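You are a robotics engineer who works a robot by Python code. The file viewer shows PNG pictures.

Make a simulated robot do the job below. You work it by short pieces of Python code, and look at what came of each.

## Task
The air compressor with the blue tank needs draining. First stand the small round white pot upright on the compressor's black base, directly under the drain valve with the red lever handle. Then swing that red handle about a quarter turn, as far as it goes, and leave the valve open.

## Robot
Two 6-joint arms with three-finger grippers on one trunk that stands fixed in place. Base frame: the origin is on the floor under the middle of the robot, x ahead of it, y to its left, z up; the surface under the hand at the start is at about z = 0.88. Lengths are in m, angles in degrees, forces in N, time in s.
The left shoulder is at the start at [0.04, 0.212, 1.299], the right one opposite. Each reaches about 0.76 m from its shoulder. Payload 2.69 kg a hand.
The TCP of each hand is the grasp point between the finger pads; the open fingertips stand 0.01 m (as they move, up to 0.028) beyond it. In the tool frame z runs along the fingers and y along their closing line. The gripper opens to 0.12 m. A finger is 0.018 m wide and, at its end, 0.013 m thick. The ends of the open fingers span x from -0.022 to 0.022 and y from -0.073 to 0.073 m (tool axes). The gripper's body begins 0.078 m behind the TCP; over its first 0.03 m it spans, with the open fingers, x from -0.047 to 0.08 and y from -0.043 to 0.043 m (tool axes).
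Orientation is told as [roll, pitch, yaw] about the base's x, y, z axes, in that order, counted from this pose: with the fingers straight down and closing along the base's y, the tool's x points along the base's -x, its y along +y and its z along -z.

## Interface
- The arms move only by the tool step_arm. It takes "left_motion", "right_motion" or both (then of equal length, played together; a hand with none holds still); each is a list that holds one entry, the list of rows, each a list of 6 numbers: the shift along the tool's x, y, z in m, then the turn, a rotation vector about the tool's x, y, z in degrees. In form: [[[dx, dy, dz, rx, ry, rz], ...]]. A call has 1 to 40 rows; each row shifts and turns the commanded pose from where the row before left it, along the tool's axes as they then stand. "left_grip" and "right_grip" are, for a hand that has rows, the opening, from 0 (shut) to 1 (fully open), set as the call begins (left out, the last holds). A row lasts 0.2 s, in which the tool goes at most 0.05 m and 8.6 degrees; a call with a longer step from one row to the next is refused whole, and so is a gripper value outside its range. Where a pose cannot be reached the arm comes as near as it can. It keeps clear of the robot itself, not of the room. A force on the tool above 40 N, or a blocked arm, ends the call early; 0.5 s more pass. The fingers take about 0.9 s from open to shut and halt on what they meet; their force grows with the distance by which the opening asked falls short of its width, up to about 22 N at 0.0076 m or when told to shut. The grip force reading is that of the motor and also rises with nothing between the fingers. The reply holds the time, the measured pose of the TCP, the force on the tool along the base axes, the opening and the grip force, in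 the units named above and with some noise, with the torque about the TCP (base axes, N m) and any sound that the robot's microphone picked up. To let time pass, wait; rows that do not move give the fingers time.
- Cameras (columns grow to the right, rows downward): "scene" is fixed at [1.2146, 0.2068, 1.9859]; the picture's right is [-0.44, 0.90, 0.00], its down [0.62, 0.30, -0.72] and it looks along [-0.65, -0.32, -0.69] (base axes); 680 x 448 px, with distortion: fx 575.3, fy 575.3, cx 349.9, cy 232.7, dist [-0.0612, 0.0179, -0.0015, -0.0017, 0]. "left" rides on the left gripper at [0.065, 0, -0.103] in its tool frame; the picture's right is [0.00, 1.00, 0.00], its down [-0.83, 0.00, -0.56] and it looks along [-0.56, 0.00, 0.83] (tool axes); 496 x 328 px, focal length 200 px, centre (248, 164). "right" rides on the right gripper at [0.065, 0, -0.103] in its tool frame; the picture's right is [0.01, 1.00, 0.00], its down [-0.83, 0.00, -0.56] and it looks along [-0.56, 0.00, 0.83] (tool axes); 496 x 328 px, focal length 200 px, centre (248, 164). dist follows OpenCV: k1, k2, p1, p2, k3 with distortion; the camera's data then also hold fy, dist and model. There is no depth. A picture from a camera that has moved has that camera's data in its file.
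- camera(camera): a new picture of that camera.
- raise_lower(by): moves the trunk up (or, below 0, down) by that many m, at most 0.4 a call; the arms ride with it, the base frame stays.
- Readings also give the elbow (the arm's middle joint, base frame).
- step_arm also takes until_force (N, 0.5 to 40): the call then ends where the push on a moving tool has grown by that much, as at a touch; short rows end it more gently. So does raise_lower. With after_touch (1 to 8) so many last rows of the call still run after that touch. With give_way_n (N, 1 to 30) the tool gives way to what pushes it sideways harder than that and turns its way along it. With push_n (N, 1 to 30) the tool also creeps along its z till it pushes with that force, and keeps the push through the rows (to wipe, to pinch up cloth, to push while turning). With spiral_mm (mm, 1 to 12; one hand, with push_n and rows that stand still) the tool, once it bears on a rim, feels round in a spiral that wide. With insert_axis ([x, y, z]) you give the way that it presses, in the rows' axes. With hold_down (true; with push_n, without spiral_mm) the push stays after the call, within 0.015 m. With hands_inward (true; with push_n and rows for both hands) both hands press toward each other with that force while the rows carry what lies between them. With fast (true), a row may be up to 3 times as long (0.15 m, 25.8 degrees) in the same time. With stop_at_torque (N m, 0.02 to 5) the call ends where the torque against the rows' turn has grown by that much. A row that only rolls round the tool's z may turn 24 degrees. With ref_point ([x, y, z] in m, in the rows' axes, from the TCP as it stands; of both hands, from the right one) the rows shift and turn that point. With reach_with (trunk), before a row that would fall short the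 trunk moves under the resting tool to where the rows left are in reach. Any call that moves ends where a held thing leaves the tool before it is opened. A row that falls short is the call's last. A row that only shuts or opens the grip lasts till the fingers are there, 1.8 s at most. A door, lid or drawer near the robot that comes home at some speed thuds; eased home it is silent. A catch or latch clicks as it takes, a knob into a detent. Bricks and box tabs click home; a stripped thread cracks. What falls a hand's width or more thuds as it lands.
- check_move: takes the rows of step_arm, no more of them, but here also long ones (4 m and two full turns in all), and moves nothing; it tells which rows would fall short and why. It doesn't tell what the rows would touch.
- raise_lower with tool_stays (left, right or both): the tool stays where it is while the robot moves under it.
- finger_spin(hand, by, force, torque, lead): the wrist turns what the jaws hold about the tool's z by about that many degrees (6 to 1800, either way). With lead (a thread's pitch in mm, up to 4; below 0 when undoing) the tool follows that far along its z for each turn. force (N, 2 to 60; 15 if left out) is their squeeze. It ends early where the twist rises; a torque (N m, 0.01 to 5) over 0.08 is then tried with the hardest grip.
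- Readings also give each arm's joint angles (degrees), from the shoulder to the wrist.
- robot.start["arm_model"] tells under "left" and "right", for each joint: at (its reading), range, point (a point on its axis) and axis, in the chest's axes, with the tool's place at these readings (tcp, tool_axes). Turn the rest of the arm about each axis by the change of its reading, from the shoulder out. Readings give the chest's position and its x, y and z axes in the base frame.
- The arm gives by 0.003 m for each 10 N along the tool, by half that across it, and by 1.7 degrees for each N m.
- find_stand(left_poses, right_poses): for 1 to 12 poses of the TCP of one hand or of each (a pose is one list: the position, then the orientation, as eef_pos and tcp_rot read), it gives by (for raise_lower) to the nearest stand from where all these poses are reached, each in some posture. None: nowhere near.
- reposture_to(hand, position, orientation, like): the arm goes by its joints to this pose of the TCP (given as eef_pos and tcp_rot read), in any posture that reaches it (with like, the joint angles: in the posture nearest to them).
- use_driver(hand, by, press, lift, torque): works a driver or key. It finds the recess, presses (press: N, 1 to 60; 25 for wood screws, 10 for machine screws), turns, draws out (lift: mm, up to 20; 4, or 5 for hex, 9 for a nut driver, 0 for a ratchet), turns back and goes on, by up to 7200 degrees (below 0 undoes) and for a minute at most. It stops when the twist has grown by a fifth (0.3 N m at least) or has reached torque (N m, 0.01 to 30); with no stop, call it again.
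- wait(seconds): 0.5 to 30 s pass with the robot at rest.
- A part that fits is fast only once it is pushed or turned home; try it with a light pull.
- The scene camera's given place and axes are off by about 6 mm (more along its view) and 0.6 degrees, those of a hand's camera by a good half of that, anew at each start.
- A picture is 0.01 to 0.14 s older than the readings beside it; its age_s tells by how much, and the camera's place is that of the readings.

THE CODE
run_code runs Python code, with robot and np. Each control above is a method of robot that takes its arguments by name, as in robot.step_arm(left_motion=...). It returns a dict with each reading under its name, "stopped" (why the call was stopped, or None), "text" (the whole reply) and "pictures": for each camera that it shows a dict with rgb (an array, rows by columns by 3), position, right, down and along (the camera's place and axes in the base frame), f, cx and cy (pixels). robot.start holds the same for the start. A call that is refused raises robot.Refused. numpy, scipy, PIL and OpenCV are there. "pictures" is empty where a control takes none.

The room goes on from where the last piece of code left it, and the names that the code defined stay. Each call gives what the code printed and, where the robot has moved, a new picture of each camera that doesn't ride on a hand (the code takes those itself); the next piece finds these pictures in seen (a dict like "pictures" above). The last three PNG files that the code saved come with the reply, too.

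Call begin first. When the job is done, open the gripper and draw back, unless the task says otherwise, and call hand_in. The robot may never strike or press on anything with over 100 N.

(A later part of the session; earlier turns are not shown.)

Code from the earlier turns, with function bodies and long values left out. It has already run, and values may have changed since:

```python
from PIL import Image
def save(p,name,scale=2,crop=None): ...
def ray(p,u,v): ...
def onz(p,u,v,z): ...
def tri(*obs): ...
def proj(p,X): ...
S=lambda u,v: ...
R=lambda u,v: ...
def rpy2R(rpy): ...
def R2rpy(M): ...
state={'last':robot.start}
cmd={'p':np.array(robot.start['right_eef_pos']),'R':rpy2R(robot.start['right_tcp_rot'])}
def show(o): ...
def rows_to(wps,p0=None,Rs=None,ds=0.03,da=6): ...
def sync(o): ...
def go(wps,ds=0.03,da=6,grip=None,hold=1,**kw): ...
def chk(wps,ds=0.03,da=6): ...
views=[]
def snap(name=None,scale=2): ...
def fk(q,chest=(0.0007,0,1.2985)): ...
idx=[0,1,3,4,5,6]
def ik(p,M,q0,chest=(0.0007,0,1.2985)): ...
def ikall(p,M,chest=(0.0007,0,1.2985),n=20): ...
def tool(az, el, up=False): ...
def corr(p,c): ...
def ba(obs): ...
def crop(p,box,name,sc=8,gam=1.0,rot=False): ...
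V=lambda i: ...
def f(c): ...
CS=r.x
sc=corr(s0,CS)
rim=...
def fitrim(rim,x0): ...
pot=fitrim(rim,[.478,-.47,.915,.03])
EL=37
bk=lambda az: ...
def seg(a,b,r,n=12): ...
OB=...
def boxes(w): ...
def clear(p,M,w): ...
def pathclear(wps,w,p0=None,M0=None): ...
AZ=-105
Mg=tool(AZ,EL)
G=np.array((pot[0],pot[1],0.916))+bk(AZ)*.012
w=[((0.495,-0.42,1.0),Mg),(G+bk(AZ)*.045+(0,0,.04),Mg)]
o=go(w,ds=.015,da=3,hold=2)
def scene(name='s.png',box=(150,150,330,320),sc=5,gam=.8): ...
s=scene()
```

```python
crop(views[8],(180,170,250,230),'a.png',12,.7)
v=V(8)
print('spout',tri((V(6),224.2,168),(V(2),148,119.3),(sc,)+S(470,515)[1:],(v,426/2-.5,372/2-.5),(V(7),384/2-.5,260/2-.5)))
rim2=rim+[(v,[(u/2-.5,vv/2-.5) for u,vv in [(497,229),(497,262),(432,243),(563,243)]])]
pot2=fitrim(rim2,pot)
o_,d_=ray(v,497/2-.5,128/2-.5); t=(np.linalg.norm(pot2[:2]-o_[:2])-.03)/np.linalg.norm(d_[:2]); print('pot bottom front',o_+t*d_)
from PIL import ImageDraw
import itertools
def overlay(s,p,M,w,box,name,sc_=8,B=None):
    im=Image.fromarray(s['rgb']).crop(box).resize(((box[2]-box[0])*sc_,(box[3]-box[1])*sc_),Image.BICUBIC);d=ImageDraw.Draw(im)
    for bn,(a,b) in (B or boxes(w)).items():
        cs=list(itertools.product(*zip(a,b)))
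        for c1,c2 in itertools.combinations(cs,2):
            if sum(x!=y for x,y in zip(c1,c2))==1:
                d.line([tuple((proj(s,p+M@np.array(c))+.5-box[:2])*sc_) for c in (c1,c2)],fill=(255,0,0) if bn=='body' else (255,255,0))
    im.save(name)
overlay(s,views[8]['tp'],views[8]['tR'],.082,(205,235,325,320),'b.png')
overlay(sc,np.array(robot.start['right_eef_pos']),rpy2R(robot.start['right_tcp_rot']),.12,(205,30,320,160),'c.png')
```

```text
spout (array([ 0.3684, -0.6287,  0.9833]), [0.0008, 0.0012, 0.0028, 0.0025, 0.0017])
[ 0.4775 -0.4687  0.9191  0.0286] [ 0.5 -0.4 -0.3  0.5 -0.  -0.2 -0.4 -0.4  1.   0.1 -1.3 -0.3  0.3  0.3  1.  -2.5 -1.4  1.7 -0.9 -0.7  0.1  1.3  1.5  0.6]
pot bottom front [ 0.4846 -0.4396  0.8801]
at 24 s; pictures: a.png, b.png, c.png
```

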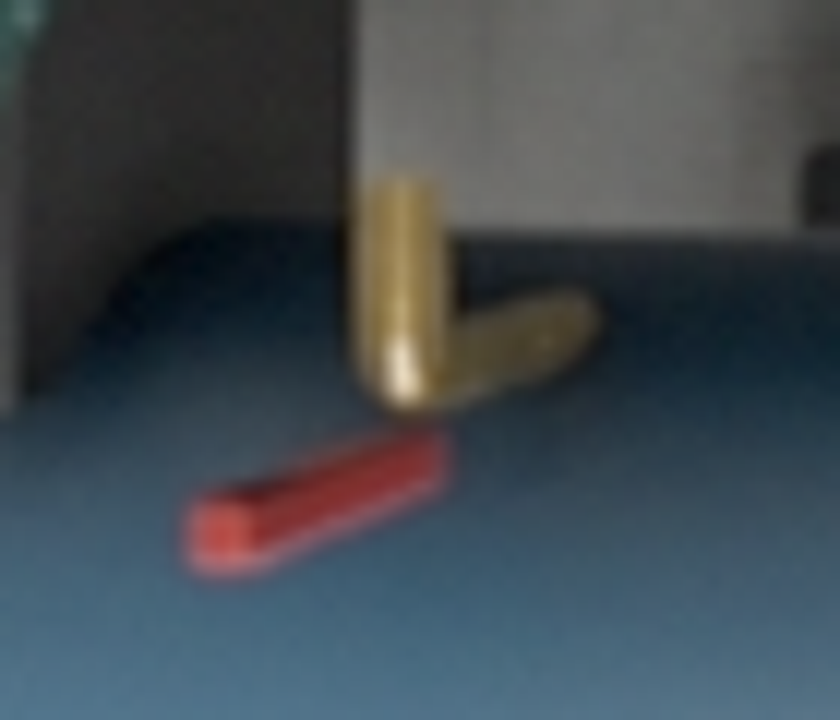

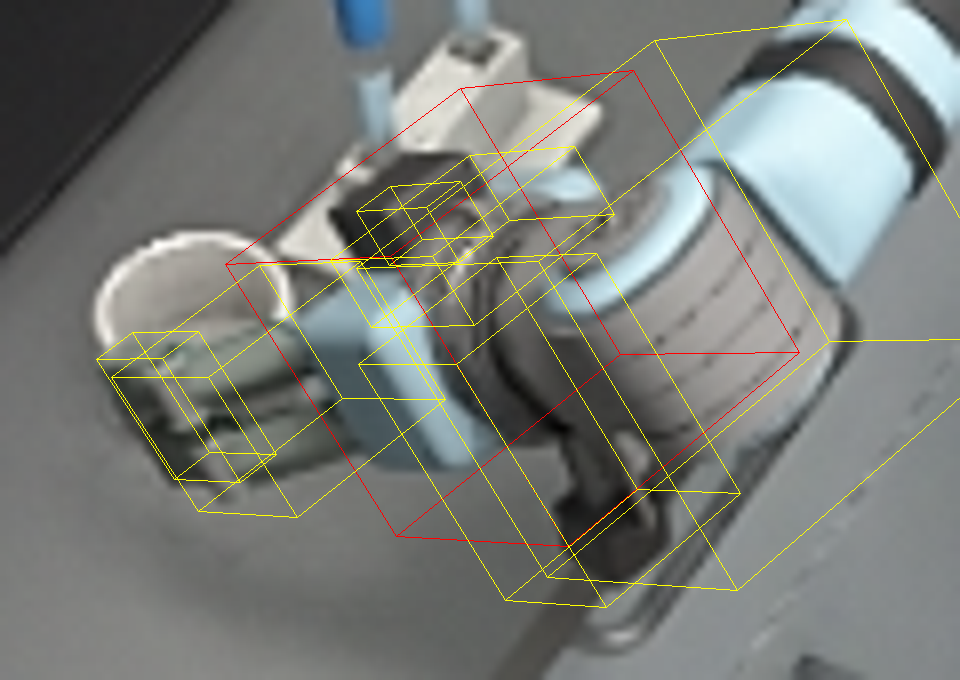

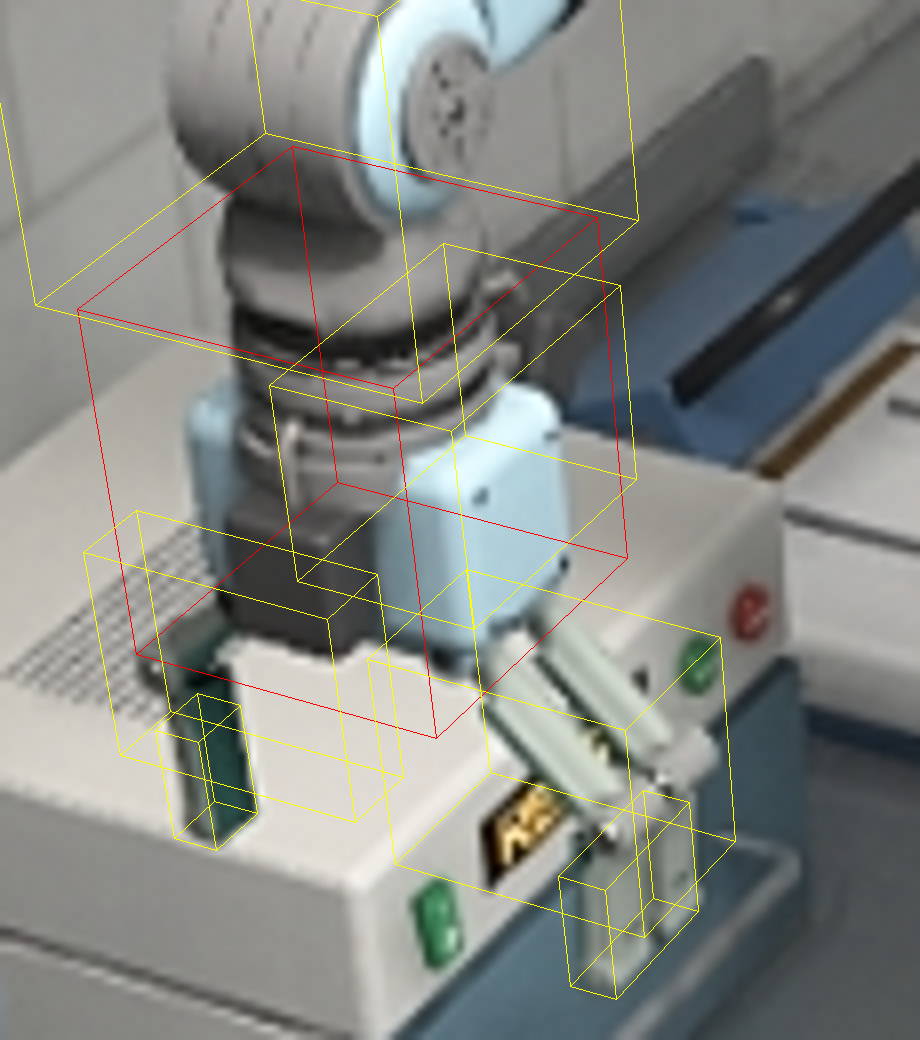

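```python
pc=np.array((0.4776,-0.4693))
G=np.r_[pc,0.9165]+bk(AZ)*.010
w=[(G+bk(AZ)*.01+(0,0,.012),Mg),(G,Mg)]
chk(w)
o=go(w,ds=.006,hold=3,until_force=4)
p=snap('v.png');s=scene(box=(190,220,320,320),sc=7)
print(G,o['chest position'])
```

```text
right hand would fall short: row 3 (row 3: the arm is stretched; short by 0.009 m and 0.0 degrees; the last pose is in reach with the trunk moved by -0.15 m; with reach_with the robot looks for a place from which the rows are in reach)
t 26.4 pos [0.4788, -0.4556, 0.9196] rot [0.1, -52.9, -105.0] F [-1.1, -0.9, -0.1] T [-0.02, 0.01, 0.03] w 0.082 gf 0.0 q [61.1, 7.9, 0.0, 11.3, -48.7, -84.9, 107.9] elb [0.3066, -0.251, 1.1534] stop None
['right hand out of reach, approached as far as the arm can: row 11 (row 11: the arm is stretched; short by 0.007 m and 0.0 degrees)', "right joints allow a turn about the tool's z of: [60.0, -280.0]"]
view 9 [ 0.5112 -0.339   0.9317]
[ 0.4802 -0.4596  0.9165] [0.0005, -0.0011, 1.2666]
at 26 s; pictures: scene, v.png, s.png
```

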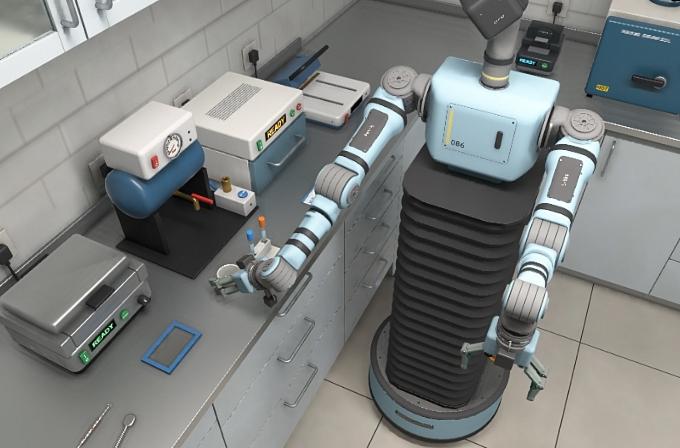

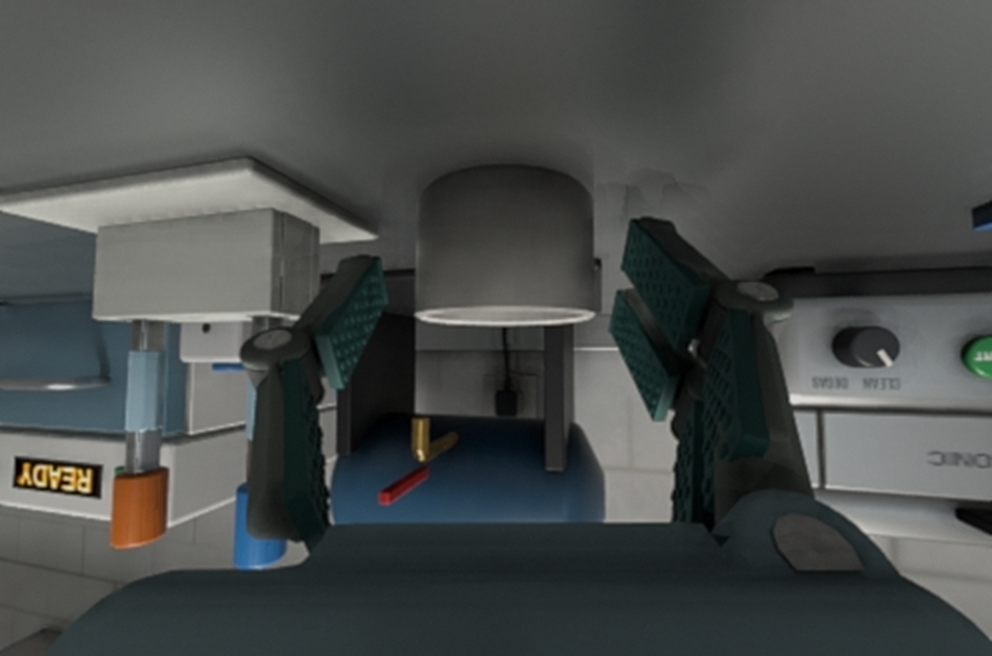

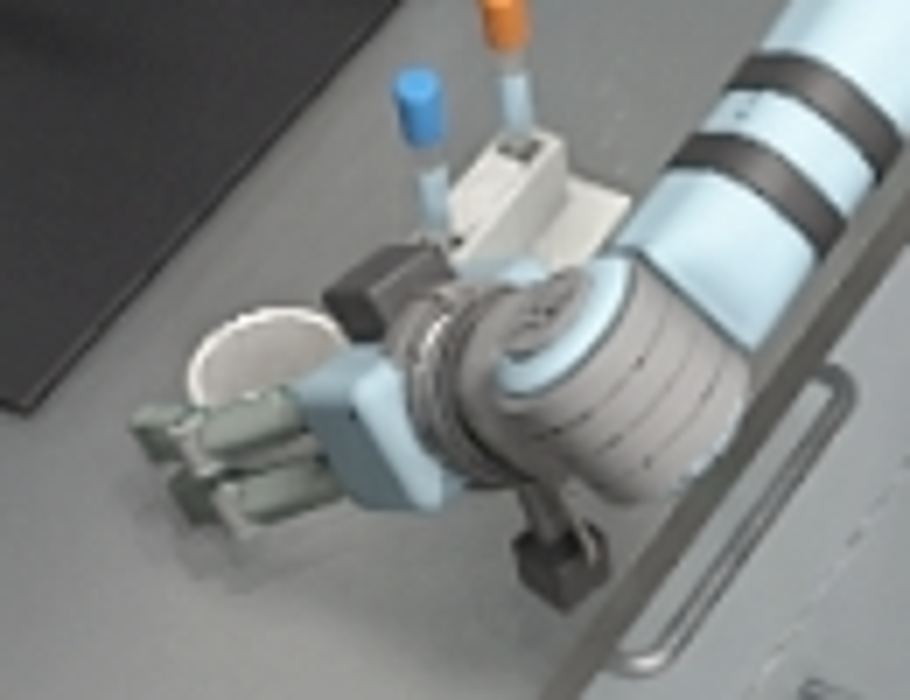

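```python
sync(o)
o=go([(cmd['p']+bk(AZ)*.01+(0,0,.015),Mg)],ds=.008,hold=2);print(cmd['p'])
o=robot.raise_lower(by=-0.03,tool_stays='right');show(o);print(o['chest position']);state['last']=o;sync(o)
chk([(G,Mg)],ds=.006)
```

```text
t 27.4 pos [0.482, -0.4455, 0.9356] rot [0.2, -52.8, -105.1] F [0.6, 0.0, 0.3] T [-0.03, 0.02, 0.01] w 0.082 gf 0.1 q [54.8, 7.0, 0.0, 28.8, -48.0, -93.0, 100.3] elb [0.2953, -0.2463, 1.1249] stop None
["right joints allow a turn about the tool's z of: [70.0, -270.0]"]
[ 0.4814 -0.4459  0.9346]
t 28.5 pos [0.4822, -0.446, 0.9356] rot [0.3, -52.8, -105.2] F [-0.6, -0.5, 0.4] T [-0.02, -0.02, 0.0] w 0.082 gf 0.0 q [52.9, 7.4, 0.0, 39.2, -48.3, -98.7, 93.8] elb [0.2914, -0.2487, 1.0889] stop None
[0.0001, 0.0001, 1.2399]
every row is in reach
at 29 s; pictures: scene
```

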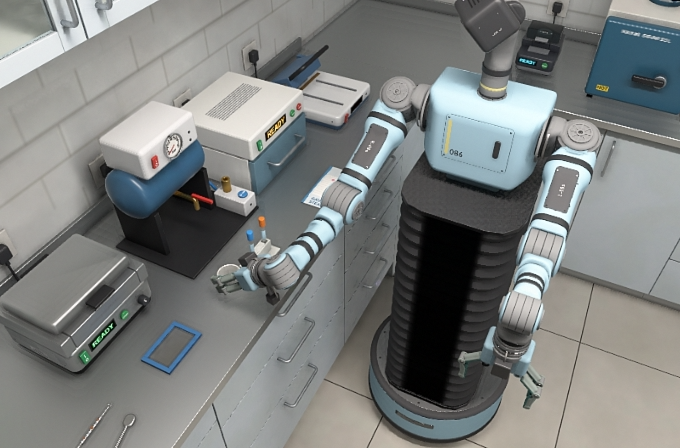

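```python
G=np.r_[pc,0.9155]+bk(AZ)*.010
o=go([(G,Mg)],ds=.005,hold=3,until_force=4)
if not o['stopped']:
    o=go([],grip=0.066/.12,hold=3)
    o=go([],grip=0.053/.12,hold=5)
p=snap('v.png');s=scene(box=(190,220,320,320),sc=7)
```

```text
t 30.3 pos [0.479, -0.4597, 0.9155] rot [-0.2, -53.0, -104.8] F [-0.4, 0.6, 0.2] T [-0.02, -0.02, 0.04] w 0.082 gf 0.1 q [54.4, 8.7, 0.0, 31.5, -47.5, -93.9, 97.5] elb [0.2923, -0.2551, 1.0898] stop None
["right joints allow a turn about the tool's z of: [70.0, -270.0]"]
t 31.3 pos [0.4792, -0.4598, 0.9152] rot [-0.3, -53.0, -104.8] F [-0.3, -0.2, 0.5] T [-0.01, 0.02, -0.01] w 0.066 gf 0.1 q [54.5, 8.7, 0.0, 31.1, -47.5, -93.8, 97.7] elb [0.2918, -0.2555, 1.093] stop None
["right joints allow a turn about the tool's z of: [70.0, -270.0]"]
t 32.7 pos [0.4787, -0.4599, 0.9152] rot [-0.3, -53.0, -104.8] F [0.4, 1.1, 0.2] T [0.01, 0.01, 0.01] w 0.0595 gf 17.0 q [54.4, 8.7, 0.0, 31.5, -47.4, -93.9, 97.5] elb [0.2892, -0.2535, 1.0905] stop None
["right joints allow a turn about the tool's z of: [70.0, -270.0]"]
view 10 [ 0.511  -0.3426  0.9264]
at 33 s; pictures: scene, v.png, s.png
```

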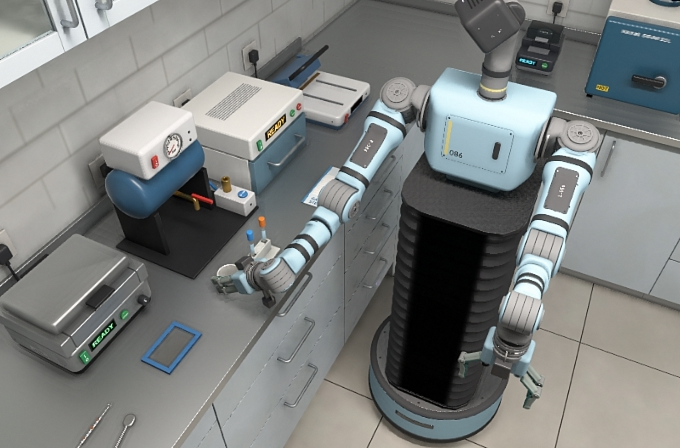

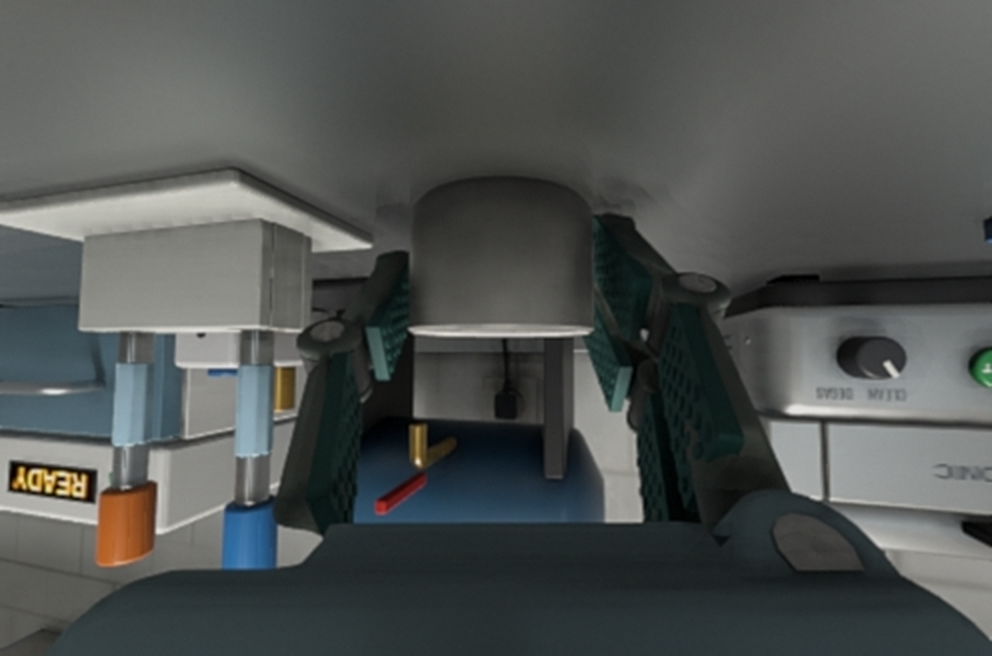

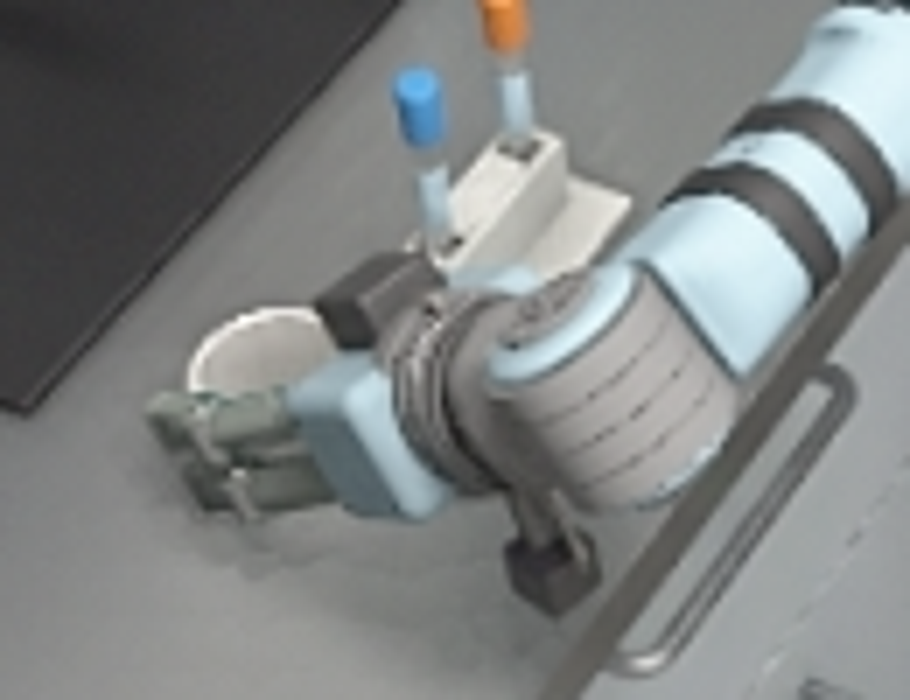

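```python
gp=views[10]['tp'].copy();gR=views[10]['tR'].copy()
pot_tool=gR.T@(np.r_[pc,0.88]-gp);print('pot bottom centre in tool',pot_tool)
o=go([(cmd['p']+(0.003,0,.03),Mg)],ds=.008,hold=2)
p=snap('v0.png')
if o['right_grip_width']>.056:
    o=robot.raise_lower(by=0.125);show(o);print(o['chest position']);state['last']=o;sync(o)
    p=snap('v.png')
AP=-54;Mp=tool(AP,EL)
SP=np.array((0.3684,-0.6300))
T=np.r_[SP,0.886]-Mp@pot_tool;print(T)
w=[((0.40,-0.505,1.07),tool(-75,EL)),(T+bk(AP)*.08+(0,0,.125),tool(-60,EL)),(T+bk(AP)*.08+(0,0,.09),Mp),(T+bk(AP)*.08+(0,0,.05),Mp),(T+bk(AP)*.02+(0,0,.01),Mp),(T,Mp)]
pathclear(w,.06);chk(w)
```

```text
pot bottom centre in tool [0.0225 0.0015 0.0287]
t 34.0 pos [0.4838, -0.4579, 0.9447] rot [-0.3, -52.9, -104.9] F [-0.5, -0.7, 0.1] T [0.02, 0.0, 0.03] w 0.0595 gf 17.0 q [54.0, 8.9, 0.0, 39.3, -47.9, -98.9, 91.9] elb [0.2911, -0.2554, 1.0899] stop None
["right joints allow a turn about the tool's z of: [80.0, -260.0]"]
view 11 [ 0.5148 -0.3415  0.9556]
t 36.1 pos [0.4827, -0.4572, 1.0693] rot [-0.3, -53.0, -104.8] F [0.2, -0.1, -0.5] T [0.04, -0.05, 0.01] w 0.0595 gf 17.5 q [53.9, 8.8, 0.0, 39.1, -47.8, -98.7, 92.2] elb [0.288, -0.258, 1.2154] stop None
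[0.0011, -0.0005, 1.3653]
view 12 [ 0.5135 -0.3406  1.0798]
[ 0.3617 -0.6233  0.9212]
[ 0.4   -0.505  1.07 ] {}
[ 0.315 -0.559  1.046] {'handle': (17, 'f+')}
[ 0.315 -0.559  1.011] {'orange': (34, 'k+'), 'handle': (7, 'f+')}
[ 0.315 -0.559  0.971] {'orange': (20, 'k+'), 'handle': (11, 'f+'), 'box': (33, 'f-')}
[ 0.35  -0.607  0.931] {'orange': (20, 'k+'), 'rack': (35, 'cam'), 'handle': (16, 'body'), 'spout': (31, 'k+'), 'box': (12, 'body'), 'table': (19, 'f+')}
[ 0.362 -0.623  0.921] {'orange': (22, 'wrist'), 'rack': (35, 'cam'), 'handle': (9, 'body'), 'spout': (26, 'k+'), 'box': (9, 'body'), 'table': (9, 'f+')}
every row is in reach
at 36 s; pictures: scene, v0.png, v.png
```

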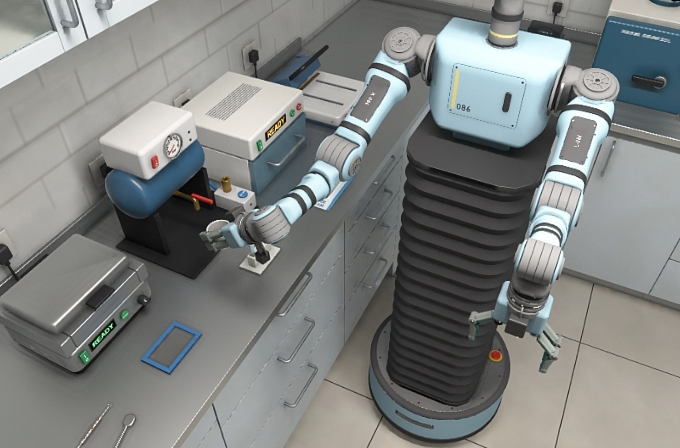

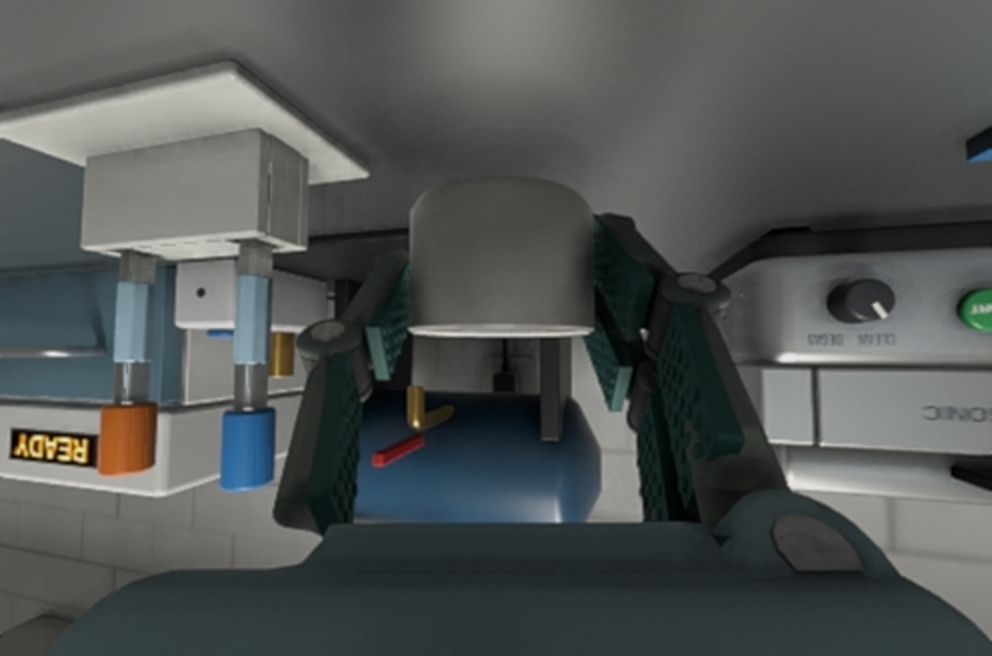

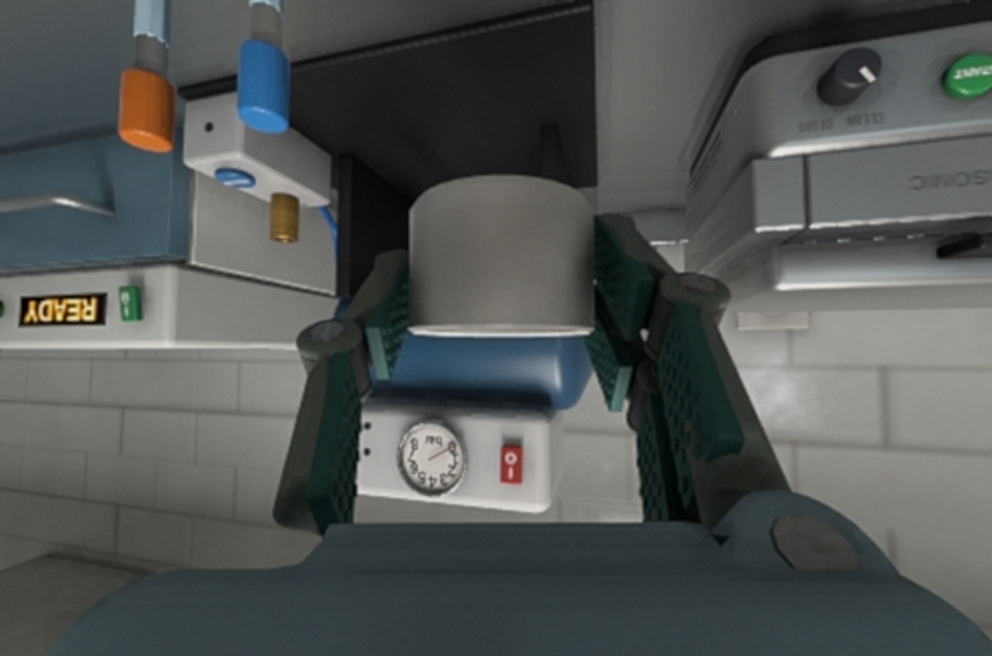

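```python
w=[((0.40,-0.505,1.075),tool(-78,EL)),((0.315,-0.535,1.06),tool(-63,EL)),((0.300,-0.545,1.02),tool(-56,EL)),(T+bk(AP)*.095+(0,0,.055),Mp)]
pathclear(w,.06);r=chk(w,ds=.015,da=3)
if 'every row' in r['text']:
    o=go(w[:2],ds=.015,da=3,hold=2)
    p=snap('v.png');s=scene(box=(160,140,320,300),sc=6)
```

```text
[ 0.4   -0.505  1.075] {}
[ 0.315 -0.535  1.06 ] {}
[ 0.3   -0.545  1.02 ] {'orange': (33, 'k+'), 'handle': (26, 'f+')}
[ 0.306 -0.546  0.976] {'orange': (20, 'k+'), 'handle': (26, 'f+'), 'box': (30, 'f-')}
every row is in reach
t 40.2 pos [0.3151, -0.5362, 1.0611] rot [0.1, -53.0, -63.3] F [0.6, 0.7, -0.7] T [0.0, -0.02, 0.0] w 0.0595 gf 17.0 q [-21.7, 62.8, 0.0, 122.6, 3.1, -88.7, 95.0] elb [0.018, -0.4741, 1.2287] stop None
["right joints allow a turn about the tool's z of: [70.0, -260.0]"]
view 13 [ 0.26   -0.4279  1.0728]
at 40 s; pictures: scene, v.png, s.png
```

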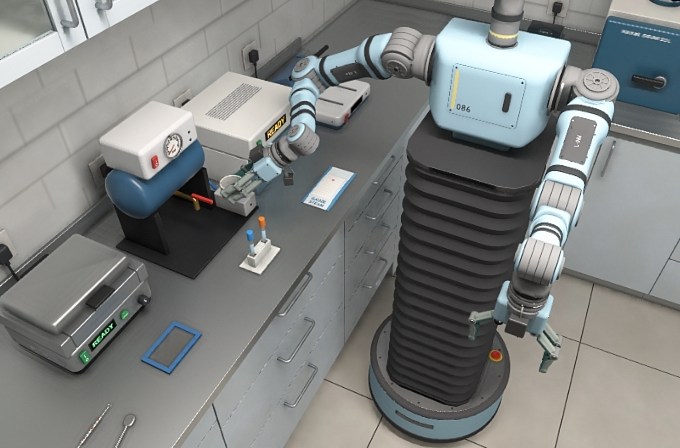

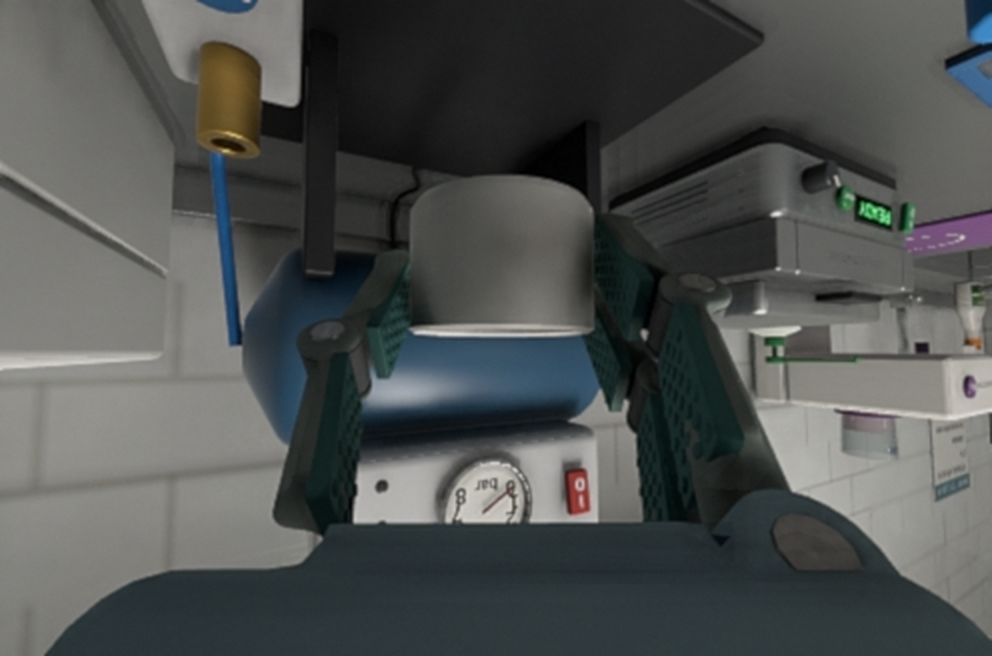

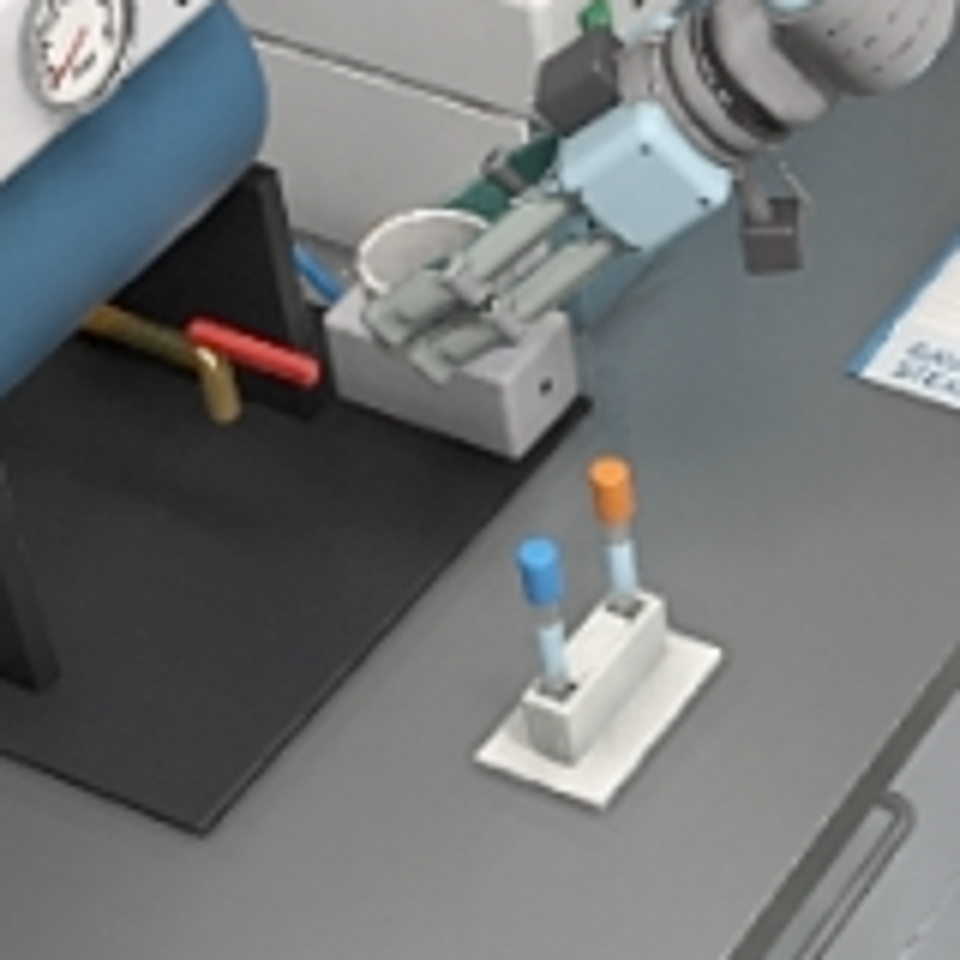

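```python
w2=w[2:]+[(T+bk(AP)*.045+(0,0,.022),Mp)]
pathclear(w2,.06);r=chk(w2,ds=.01,da=2)
if 'every row' in r['text']:
    o=go(w2,ds=.01,da=2,hold=2,until_force=4)
    p=snap('v.png');s=scene(box=(160,140,320,300),sc=6)
    print(cmd['p'],R2rpy(cmd['R']))
```

```text
[ 0.3   -0.545  1.02 ] {'orange': (33, 'k+'), 'handle': (26, 'f+')}
[ 0.306 -0.546  0.976] {'orange': (20, 'k+'), 'handle': (26, 'f+'), 'box': (30, 'f-')}
[ 0.335 -0.587  0.943] {'orange': (20, 'k+'), 'handle': (39, 'body'), 'box': (23, 'k-'), 'table': (31, 'f+')}
every row is in reach
t 46.6 pos [0.3344, -0.5887, 0.9447] rot [-0.5, -52.6, -53.5] F [-0.2, 0.8, -0.5] T [-0.01, 0.01, -0.01] w 0.0595 gf 16.9 q [-16.5, 46.9, 0.0, 89.9, -8.2, -51.7, 81.3] elb [0.0088, -0.4256, 1.1632] stop None
["right joints allow a turn about the tool's z of: [90.0, -250.0]"]
view 14 [ 0.2655 -0.4917  0.9559]
[ 0.3352 -0.5869  0.9432] [  0. -53. -54.]
at 47 s; pictures: scene, v.png, s.png
```

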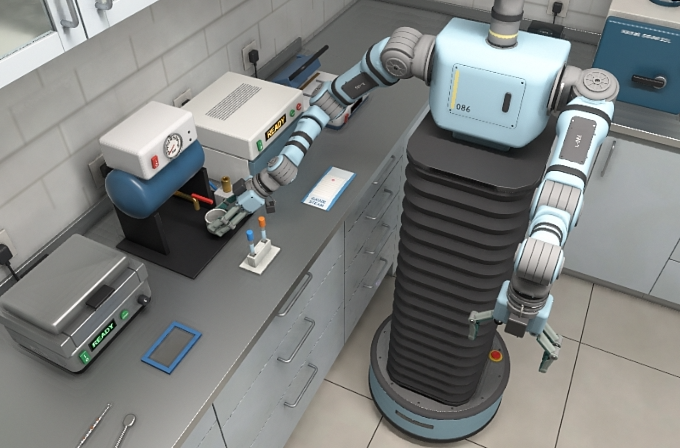

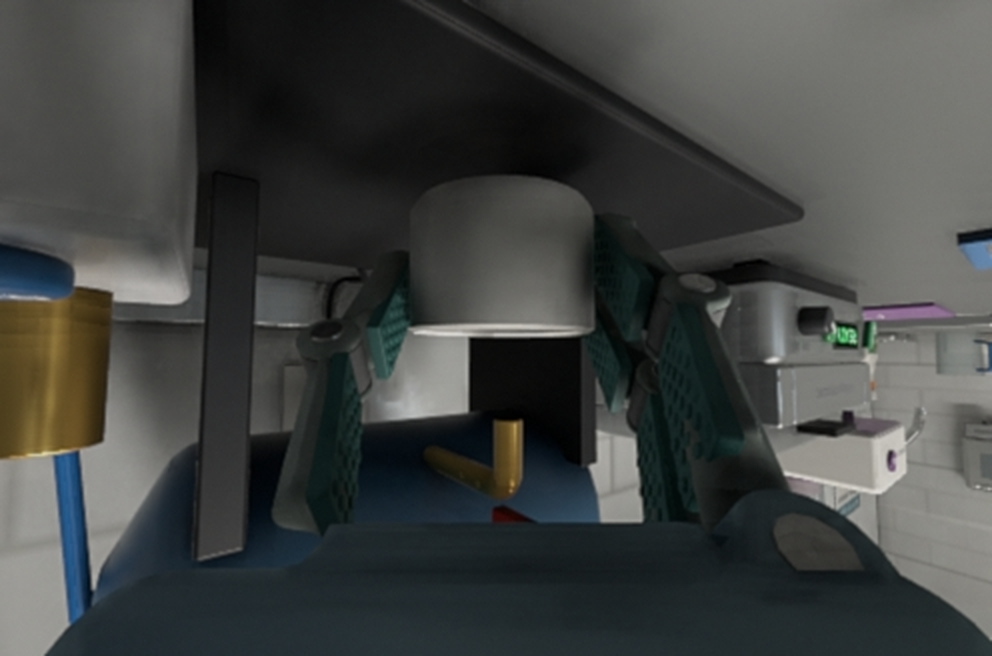

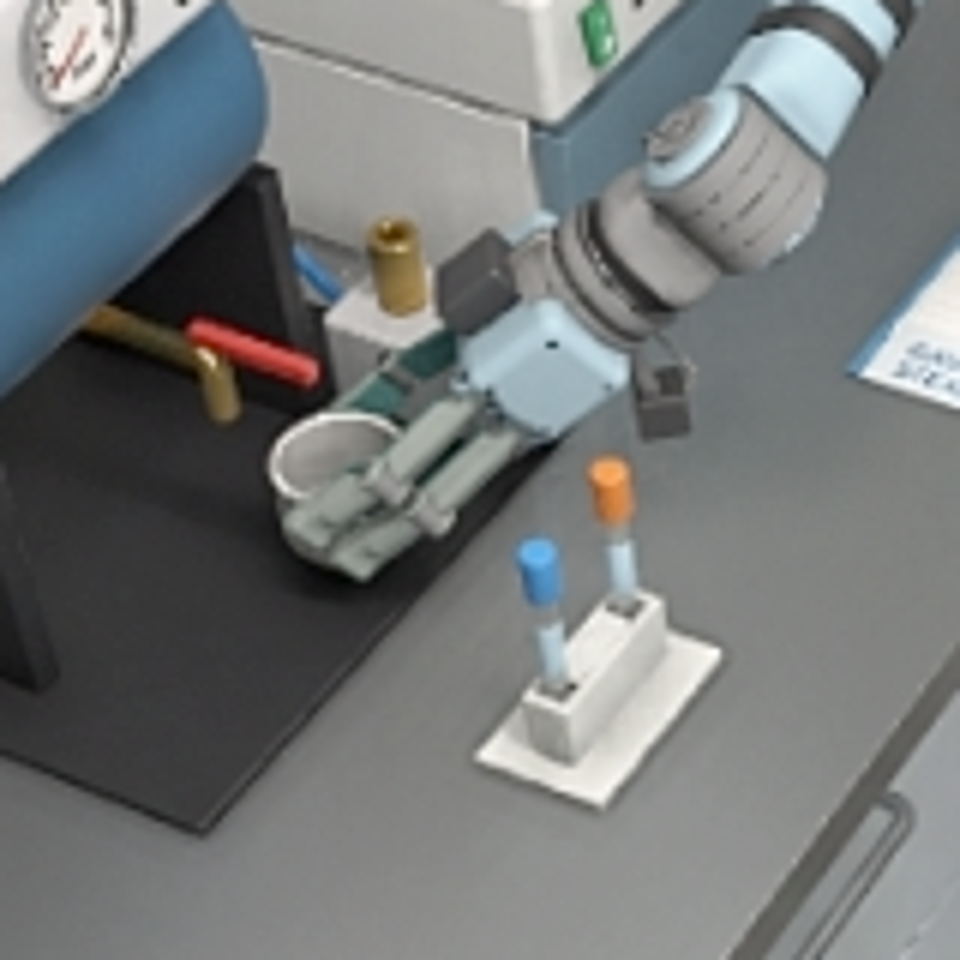

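```python
H=lambda i,u,v:(V(i),u/2-.5,v/2-.5)
sp,res=tri(H(8,426,371),H(9,420,420),H(10,418,425),H(11,415,388),H(14,508.5,421),(V(6),224.2,168),(V(2),148,119.3),(sc,)+S(470,515)[1:]);print(sp,res)
# pot in the hand, from its outline
v=V(14);o1,d1=ray(v,410.5/2-.5,300/2);o2,d2=ray(v,594/2-.5,300/2)
d1=d1[:2]/np.linalg.norm(d1[:2]);d2=d2[:2]/np.linalg.norm(d2[:2]);m=(d1+d2)/np.linalg.norm(d1+d2);ha=np.arccos(d1@m)
print('pot from outline',o1[:2]+m*.030/np.sin(ha),'from grasp',views[14]['tp']+views[14]['tR']@pot_tool)
SP=sp[:2]
T=np.r_[SP,0.886]-Mp@pot_tool;print(T)
w2=[(T+bk(AP)*.015+(0,0,.008),Mp),(T+(0,0,.006),Mp)]
pathclear(w2,.06)
o=go(w2,ds=.006,hold=3,until_force=3)
p=snap('v.png');s=scene(box=(160,140,320,300),sc=6)
print('pot now',p['tp']+p['tR']@pot_tool)
```

```text
[ 0.3689 -0.6283  0.9843] [0.0009, 0.0013, 0.0004, 0.0008, 0.0002, 0.0013, 0.002, 0.0028]
pot from outline [ 0.3436 -0.5992] from grasp [ 0.3408 -0.5953  0.9094]
[ 0.3622 -0.6216  0.9212]
[ 0.353 -0.609  0.929] {'orange': (30, 'body'), 'rack': (34, 'cam'), 'handle': (13, 'body'), 'spout': (30, 'k+'), 'box': (10, 'body'), 'table': (17, 'f+')}
[ 0.362 -0.622  0.927] {'orange': (23, 'wrist'), 'rack': (34, 'cam'), 'handle': (5, 'body'), 'spout': (23, 'k+'), 'box': (10, 'body'), 'table': (15, 'f+')}
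t 49.3 pos [0.362, -0.623, 0.9288] rot [-0.1, -52.8, -53.8] F [-0.4, 0.1, -0.4] T [-0.02, 0.02, 0.04] w 0.0595 gf 17.4 q [-5.9, 44.0, 0.0, 73.6, -6.9, -41.9, 73.5] elb [0.0441, -0.4168, 1.1501] stop None
["right joints allow a turn about the tool's z of: [90.0, -240.0]"]
view 15 [ 0.2901 -0.5251  0.9408]
pot now [ 0.3686 -0.6296  0.8936]
at 49 s; pictures: scene, v.png, s.png
```

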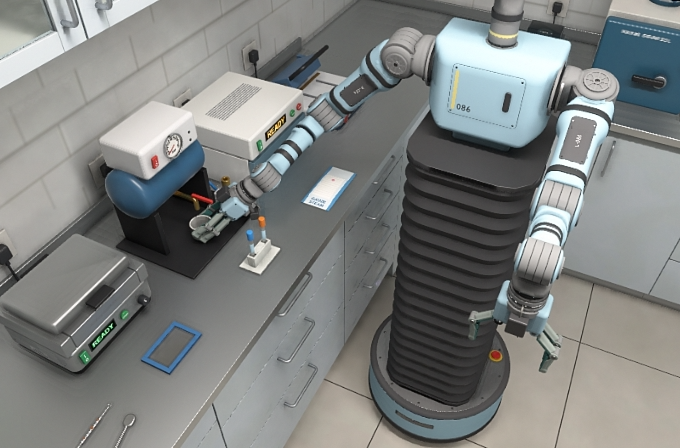

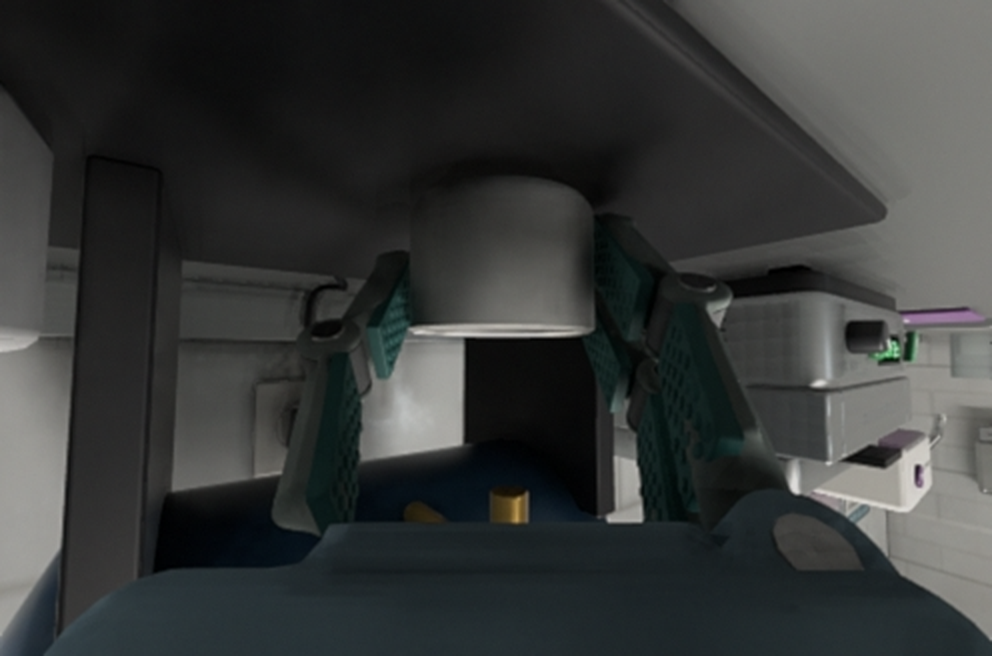

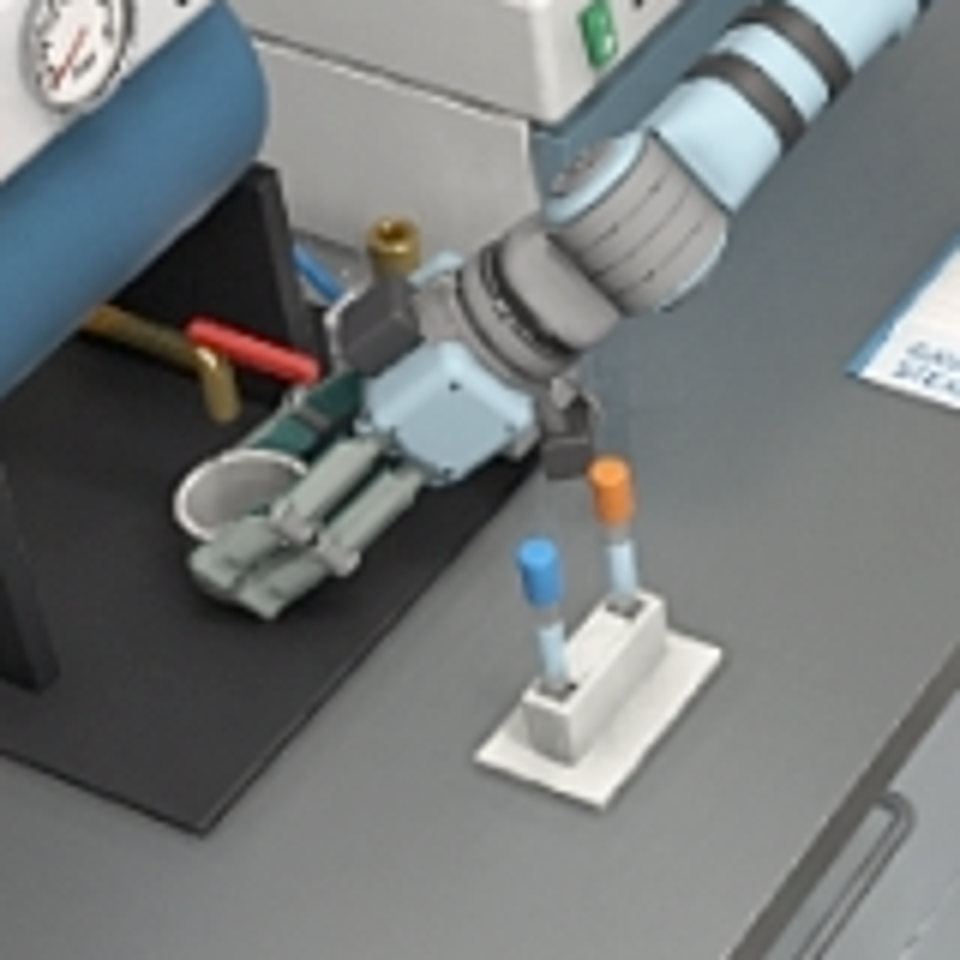

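```python
print('rim centre by scene',onz(s,160+243/6-.5,140+497/6-.5,0.8936+.039),'spout by scene',onz(s,160+227/6-.5,140+412/6-.5,0.9843))
print((proj(V(15),sp)+.5)*2)
b=cmd['p'].copy()+np.array((0.0004,0.0008,0))
o=go([(b,Mp),(b+(0,0,-.012),Mp)],ds=.0012,hold=0,until_force=2.5)
o=robot.wait(seconds=0.6);show(o);state['last']=o
p=snap('v.png');print('pot now',p['tp']+p['tR']@pot_tool)
```

```text
rim centre by scene [ 0.371  -0.6319  0.9326] spout by scene [ 0.3706 -0.6294  0.9843]
[513.5658 488.5839]
t 51.5 pos [0.3615, -0.6221, 0.9227] rot [-0.2, -52.9, -53.8] F [0.5, -0.6, 0.9] T [-0.01, 0.01, -0.02] w 0.0595 gf 17.6 q [-5.2, 43.1, 0.0, 72.2, -7.9, -40.9, 73.5] elb [0.0481, -0.4117, 1.1459] stop stopped in row 8 (right hand): the force on the tool changed by as much as was asked; the commanded pose now lies on the row's line, as far along as the tool got
["right joints allow a turn about the tool's z of: [90.0, -240.0]", "stopped in row 8 (right hand): the force on the tool changed by as much as was asked; the commanded pose now lies on the row's line, as far along as the tool got"]
t 52.1 pos [0.3615, -0.6221, 0.9227] rot [-0.2, -52.9, -53.8] F [-0.7, 0.0, 1.5] T [-0.01, -0.03, -0.03] w 0.0595 gf 17.5 q [-5.2, 43.1, 0.0, 72.2, -7.9, -40.9, 73.5] elb [0.0481, -0.4117, 1.1459] stop None
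view 16 [ 0.2913 -0.5259  0.934 ]
pot now [ 0.3681 -0.6288  0.8875]
at 52 s; pictures: scene, v.png
```

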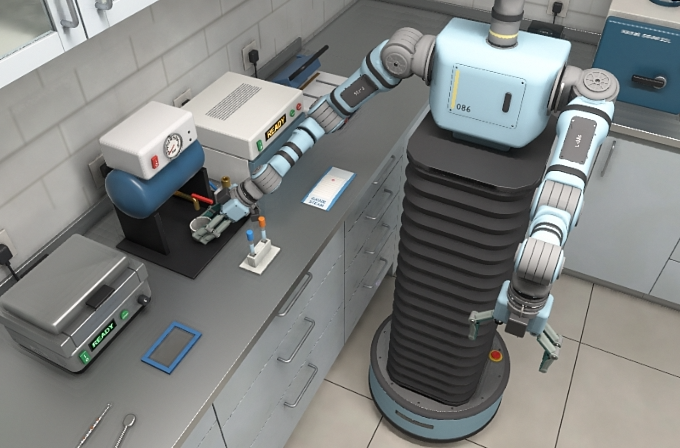

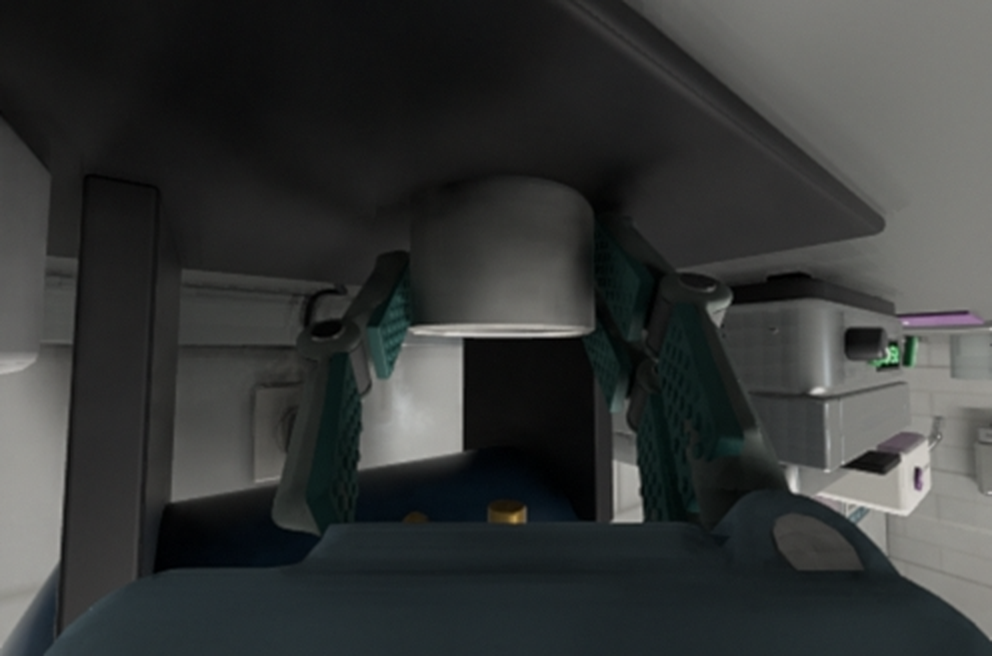

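```python
sync(o)
o=go([],grip=0.064/.12,hold=3)
o=go([],grip=0.078/.12,hold=3)
b=cmd['p'].copy()
w2=[(b+bk(AP)*.03+(0,0,.012),Mp),(b+bk(AP)*.07+(0,0,.04),Mp)]
pathclear(w2,.078)
o=go(w2,ds=.008,hold=2,until_force=4)
p=snap('v.png');s=scene(box=(160,140,320,300),sc=6)
```

```text
t 53.0 pos [0.3617, -0.6223, 0.9225] rot [-0.2, -52.9, -53.8] F [-0.4, -0.2, -0.3] T [0.01, 0.01, 0.0] w 0.064 gf 0.1 q [-5.2, 43.1, 0.0, 72.1, -7.9, -40.9, 73.5] elb [0.0481, -0.4117, 1.1459] stop None
["right joints allow a turn about the tool's z of: [90.0, -240.0]"]
t 54.0 pos [0.3618, -0.6219, 0.9232] rot [-0.2, -52.9, -53.8] F [-0.2, 0.3, 0.0] T [0.04, 0.0, 0.01] w 0.0782 gf 0.0 q [-5.3, 43.0, 0.0, 72.3, -8.0, -41.0, 73.6] elb [0.0481, -0.4117, 1.1459] stop None
["right joints allow a turn about the tool's z of: [90.0, -240.0]"]
[ 0.344 -0.598  0.935] {'orange': (22, 'wrist'), 'rack': (34, 'cam'), 'handle': (8, 'body'), 'spout': (26, 'k+'), 'box': (9, 'body'), 'table': (12, 'f+')}
[ 0.32  -0.565  0.963] {'orange': (11, 'k+'), 'rack': (37, 'cam'), 'handle': (25, 'body'), 'spout': (37, 'k+'), 'box': (18, 'k-'), 'table': (24, 'f+')}
t 57.9 pos [0.3199, -0.5671, 0.9615] rot [-0.2, -52.9, -53.8] F [0.0, -0.7, -0.3] T [0.0, -0.01, 0.01] w 0.0782 gf 0.0 q [-22.7, 49.9, 0.0, 100.3, -8.7, -58.5, 86.4] elb [-0.0068, -0.4337, 1.1794] stop None
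["right joints allow a turn about the tool's z of: [80.0, -260.0]"]
view 17 [ 0.25   -0.4694  0.9721]
at 58 s; pictures: scene, v.png, s.png
```

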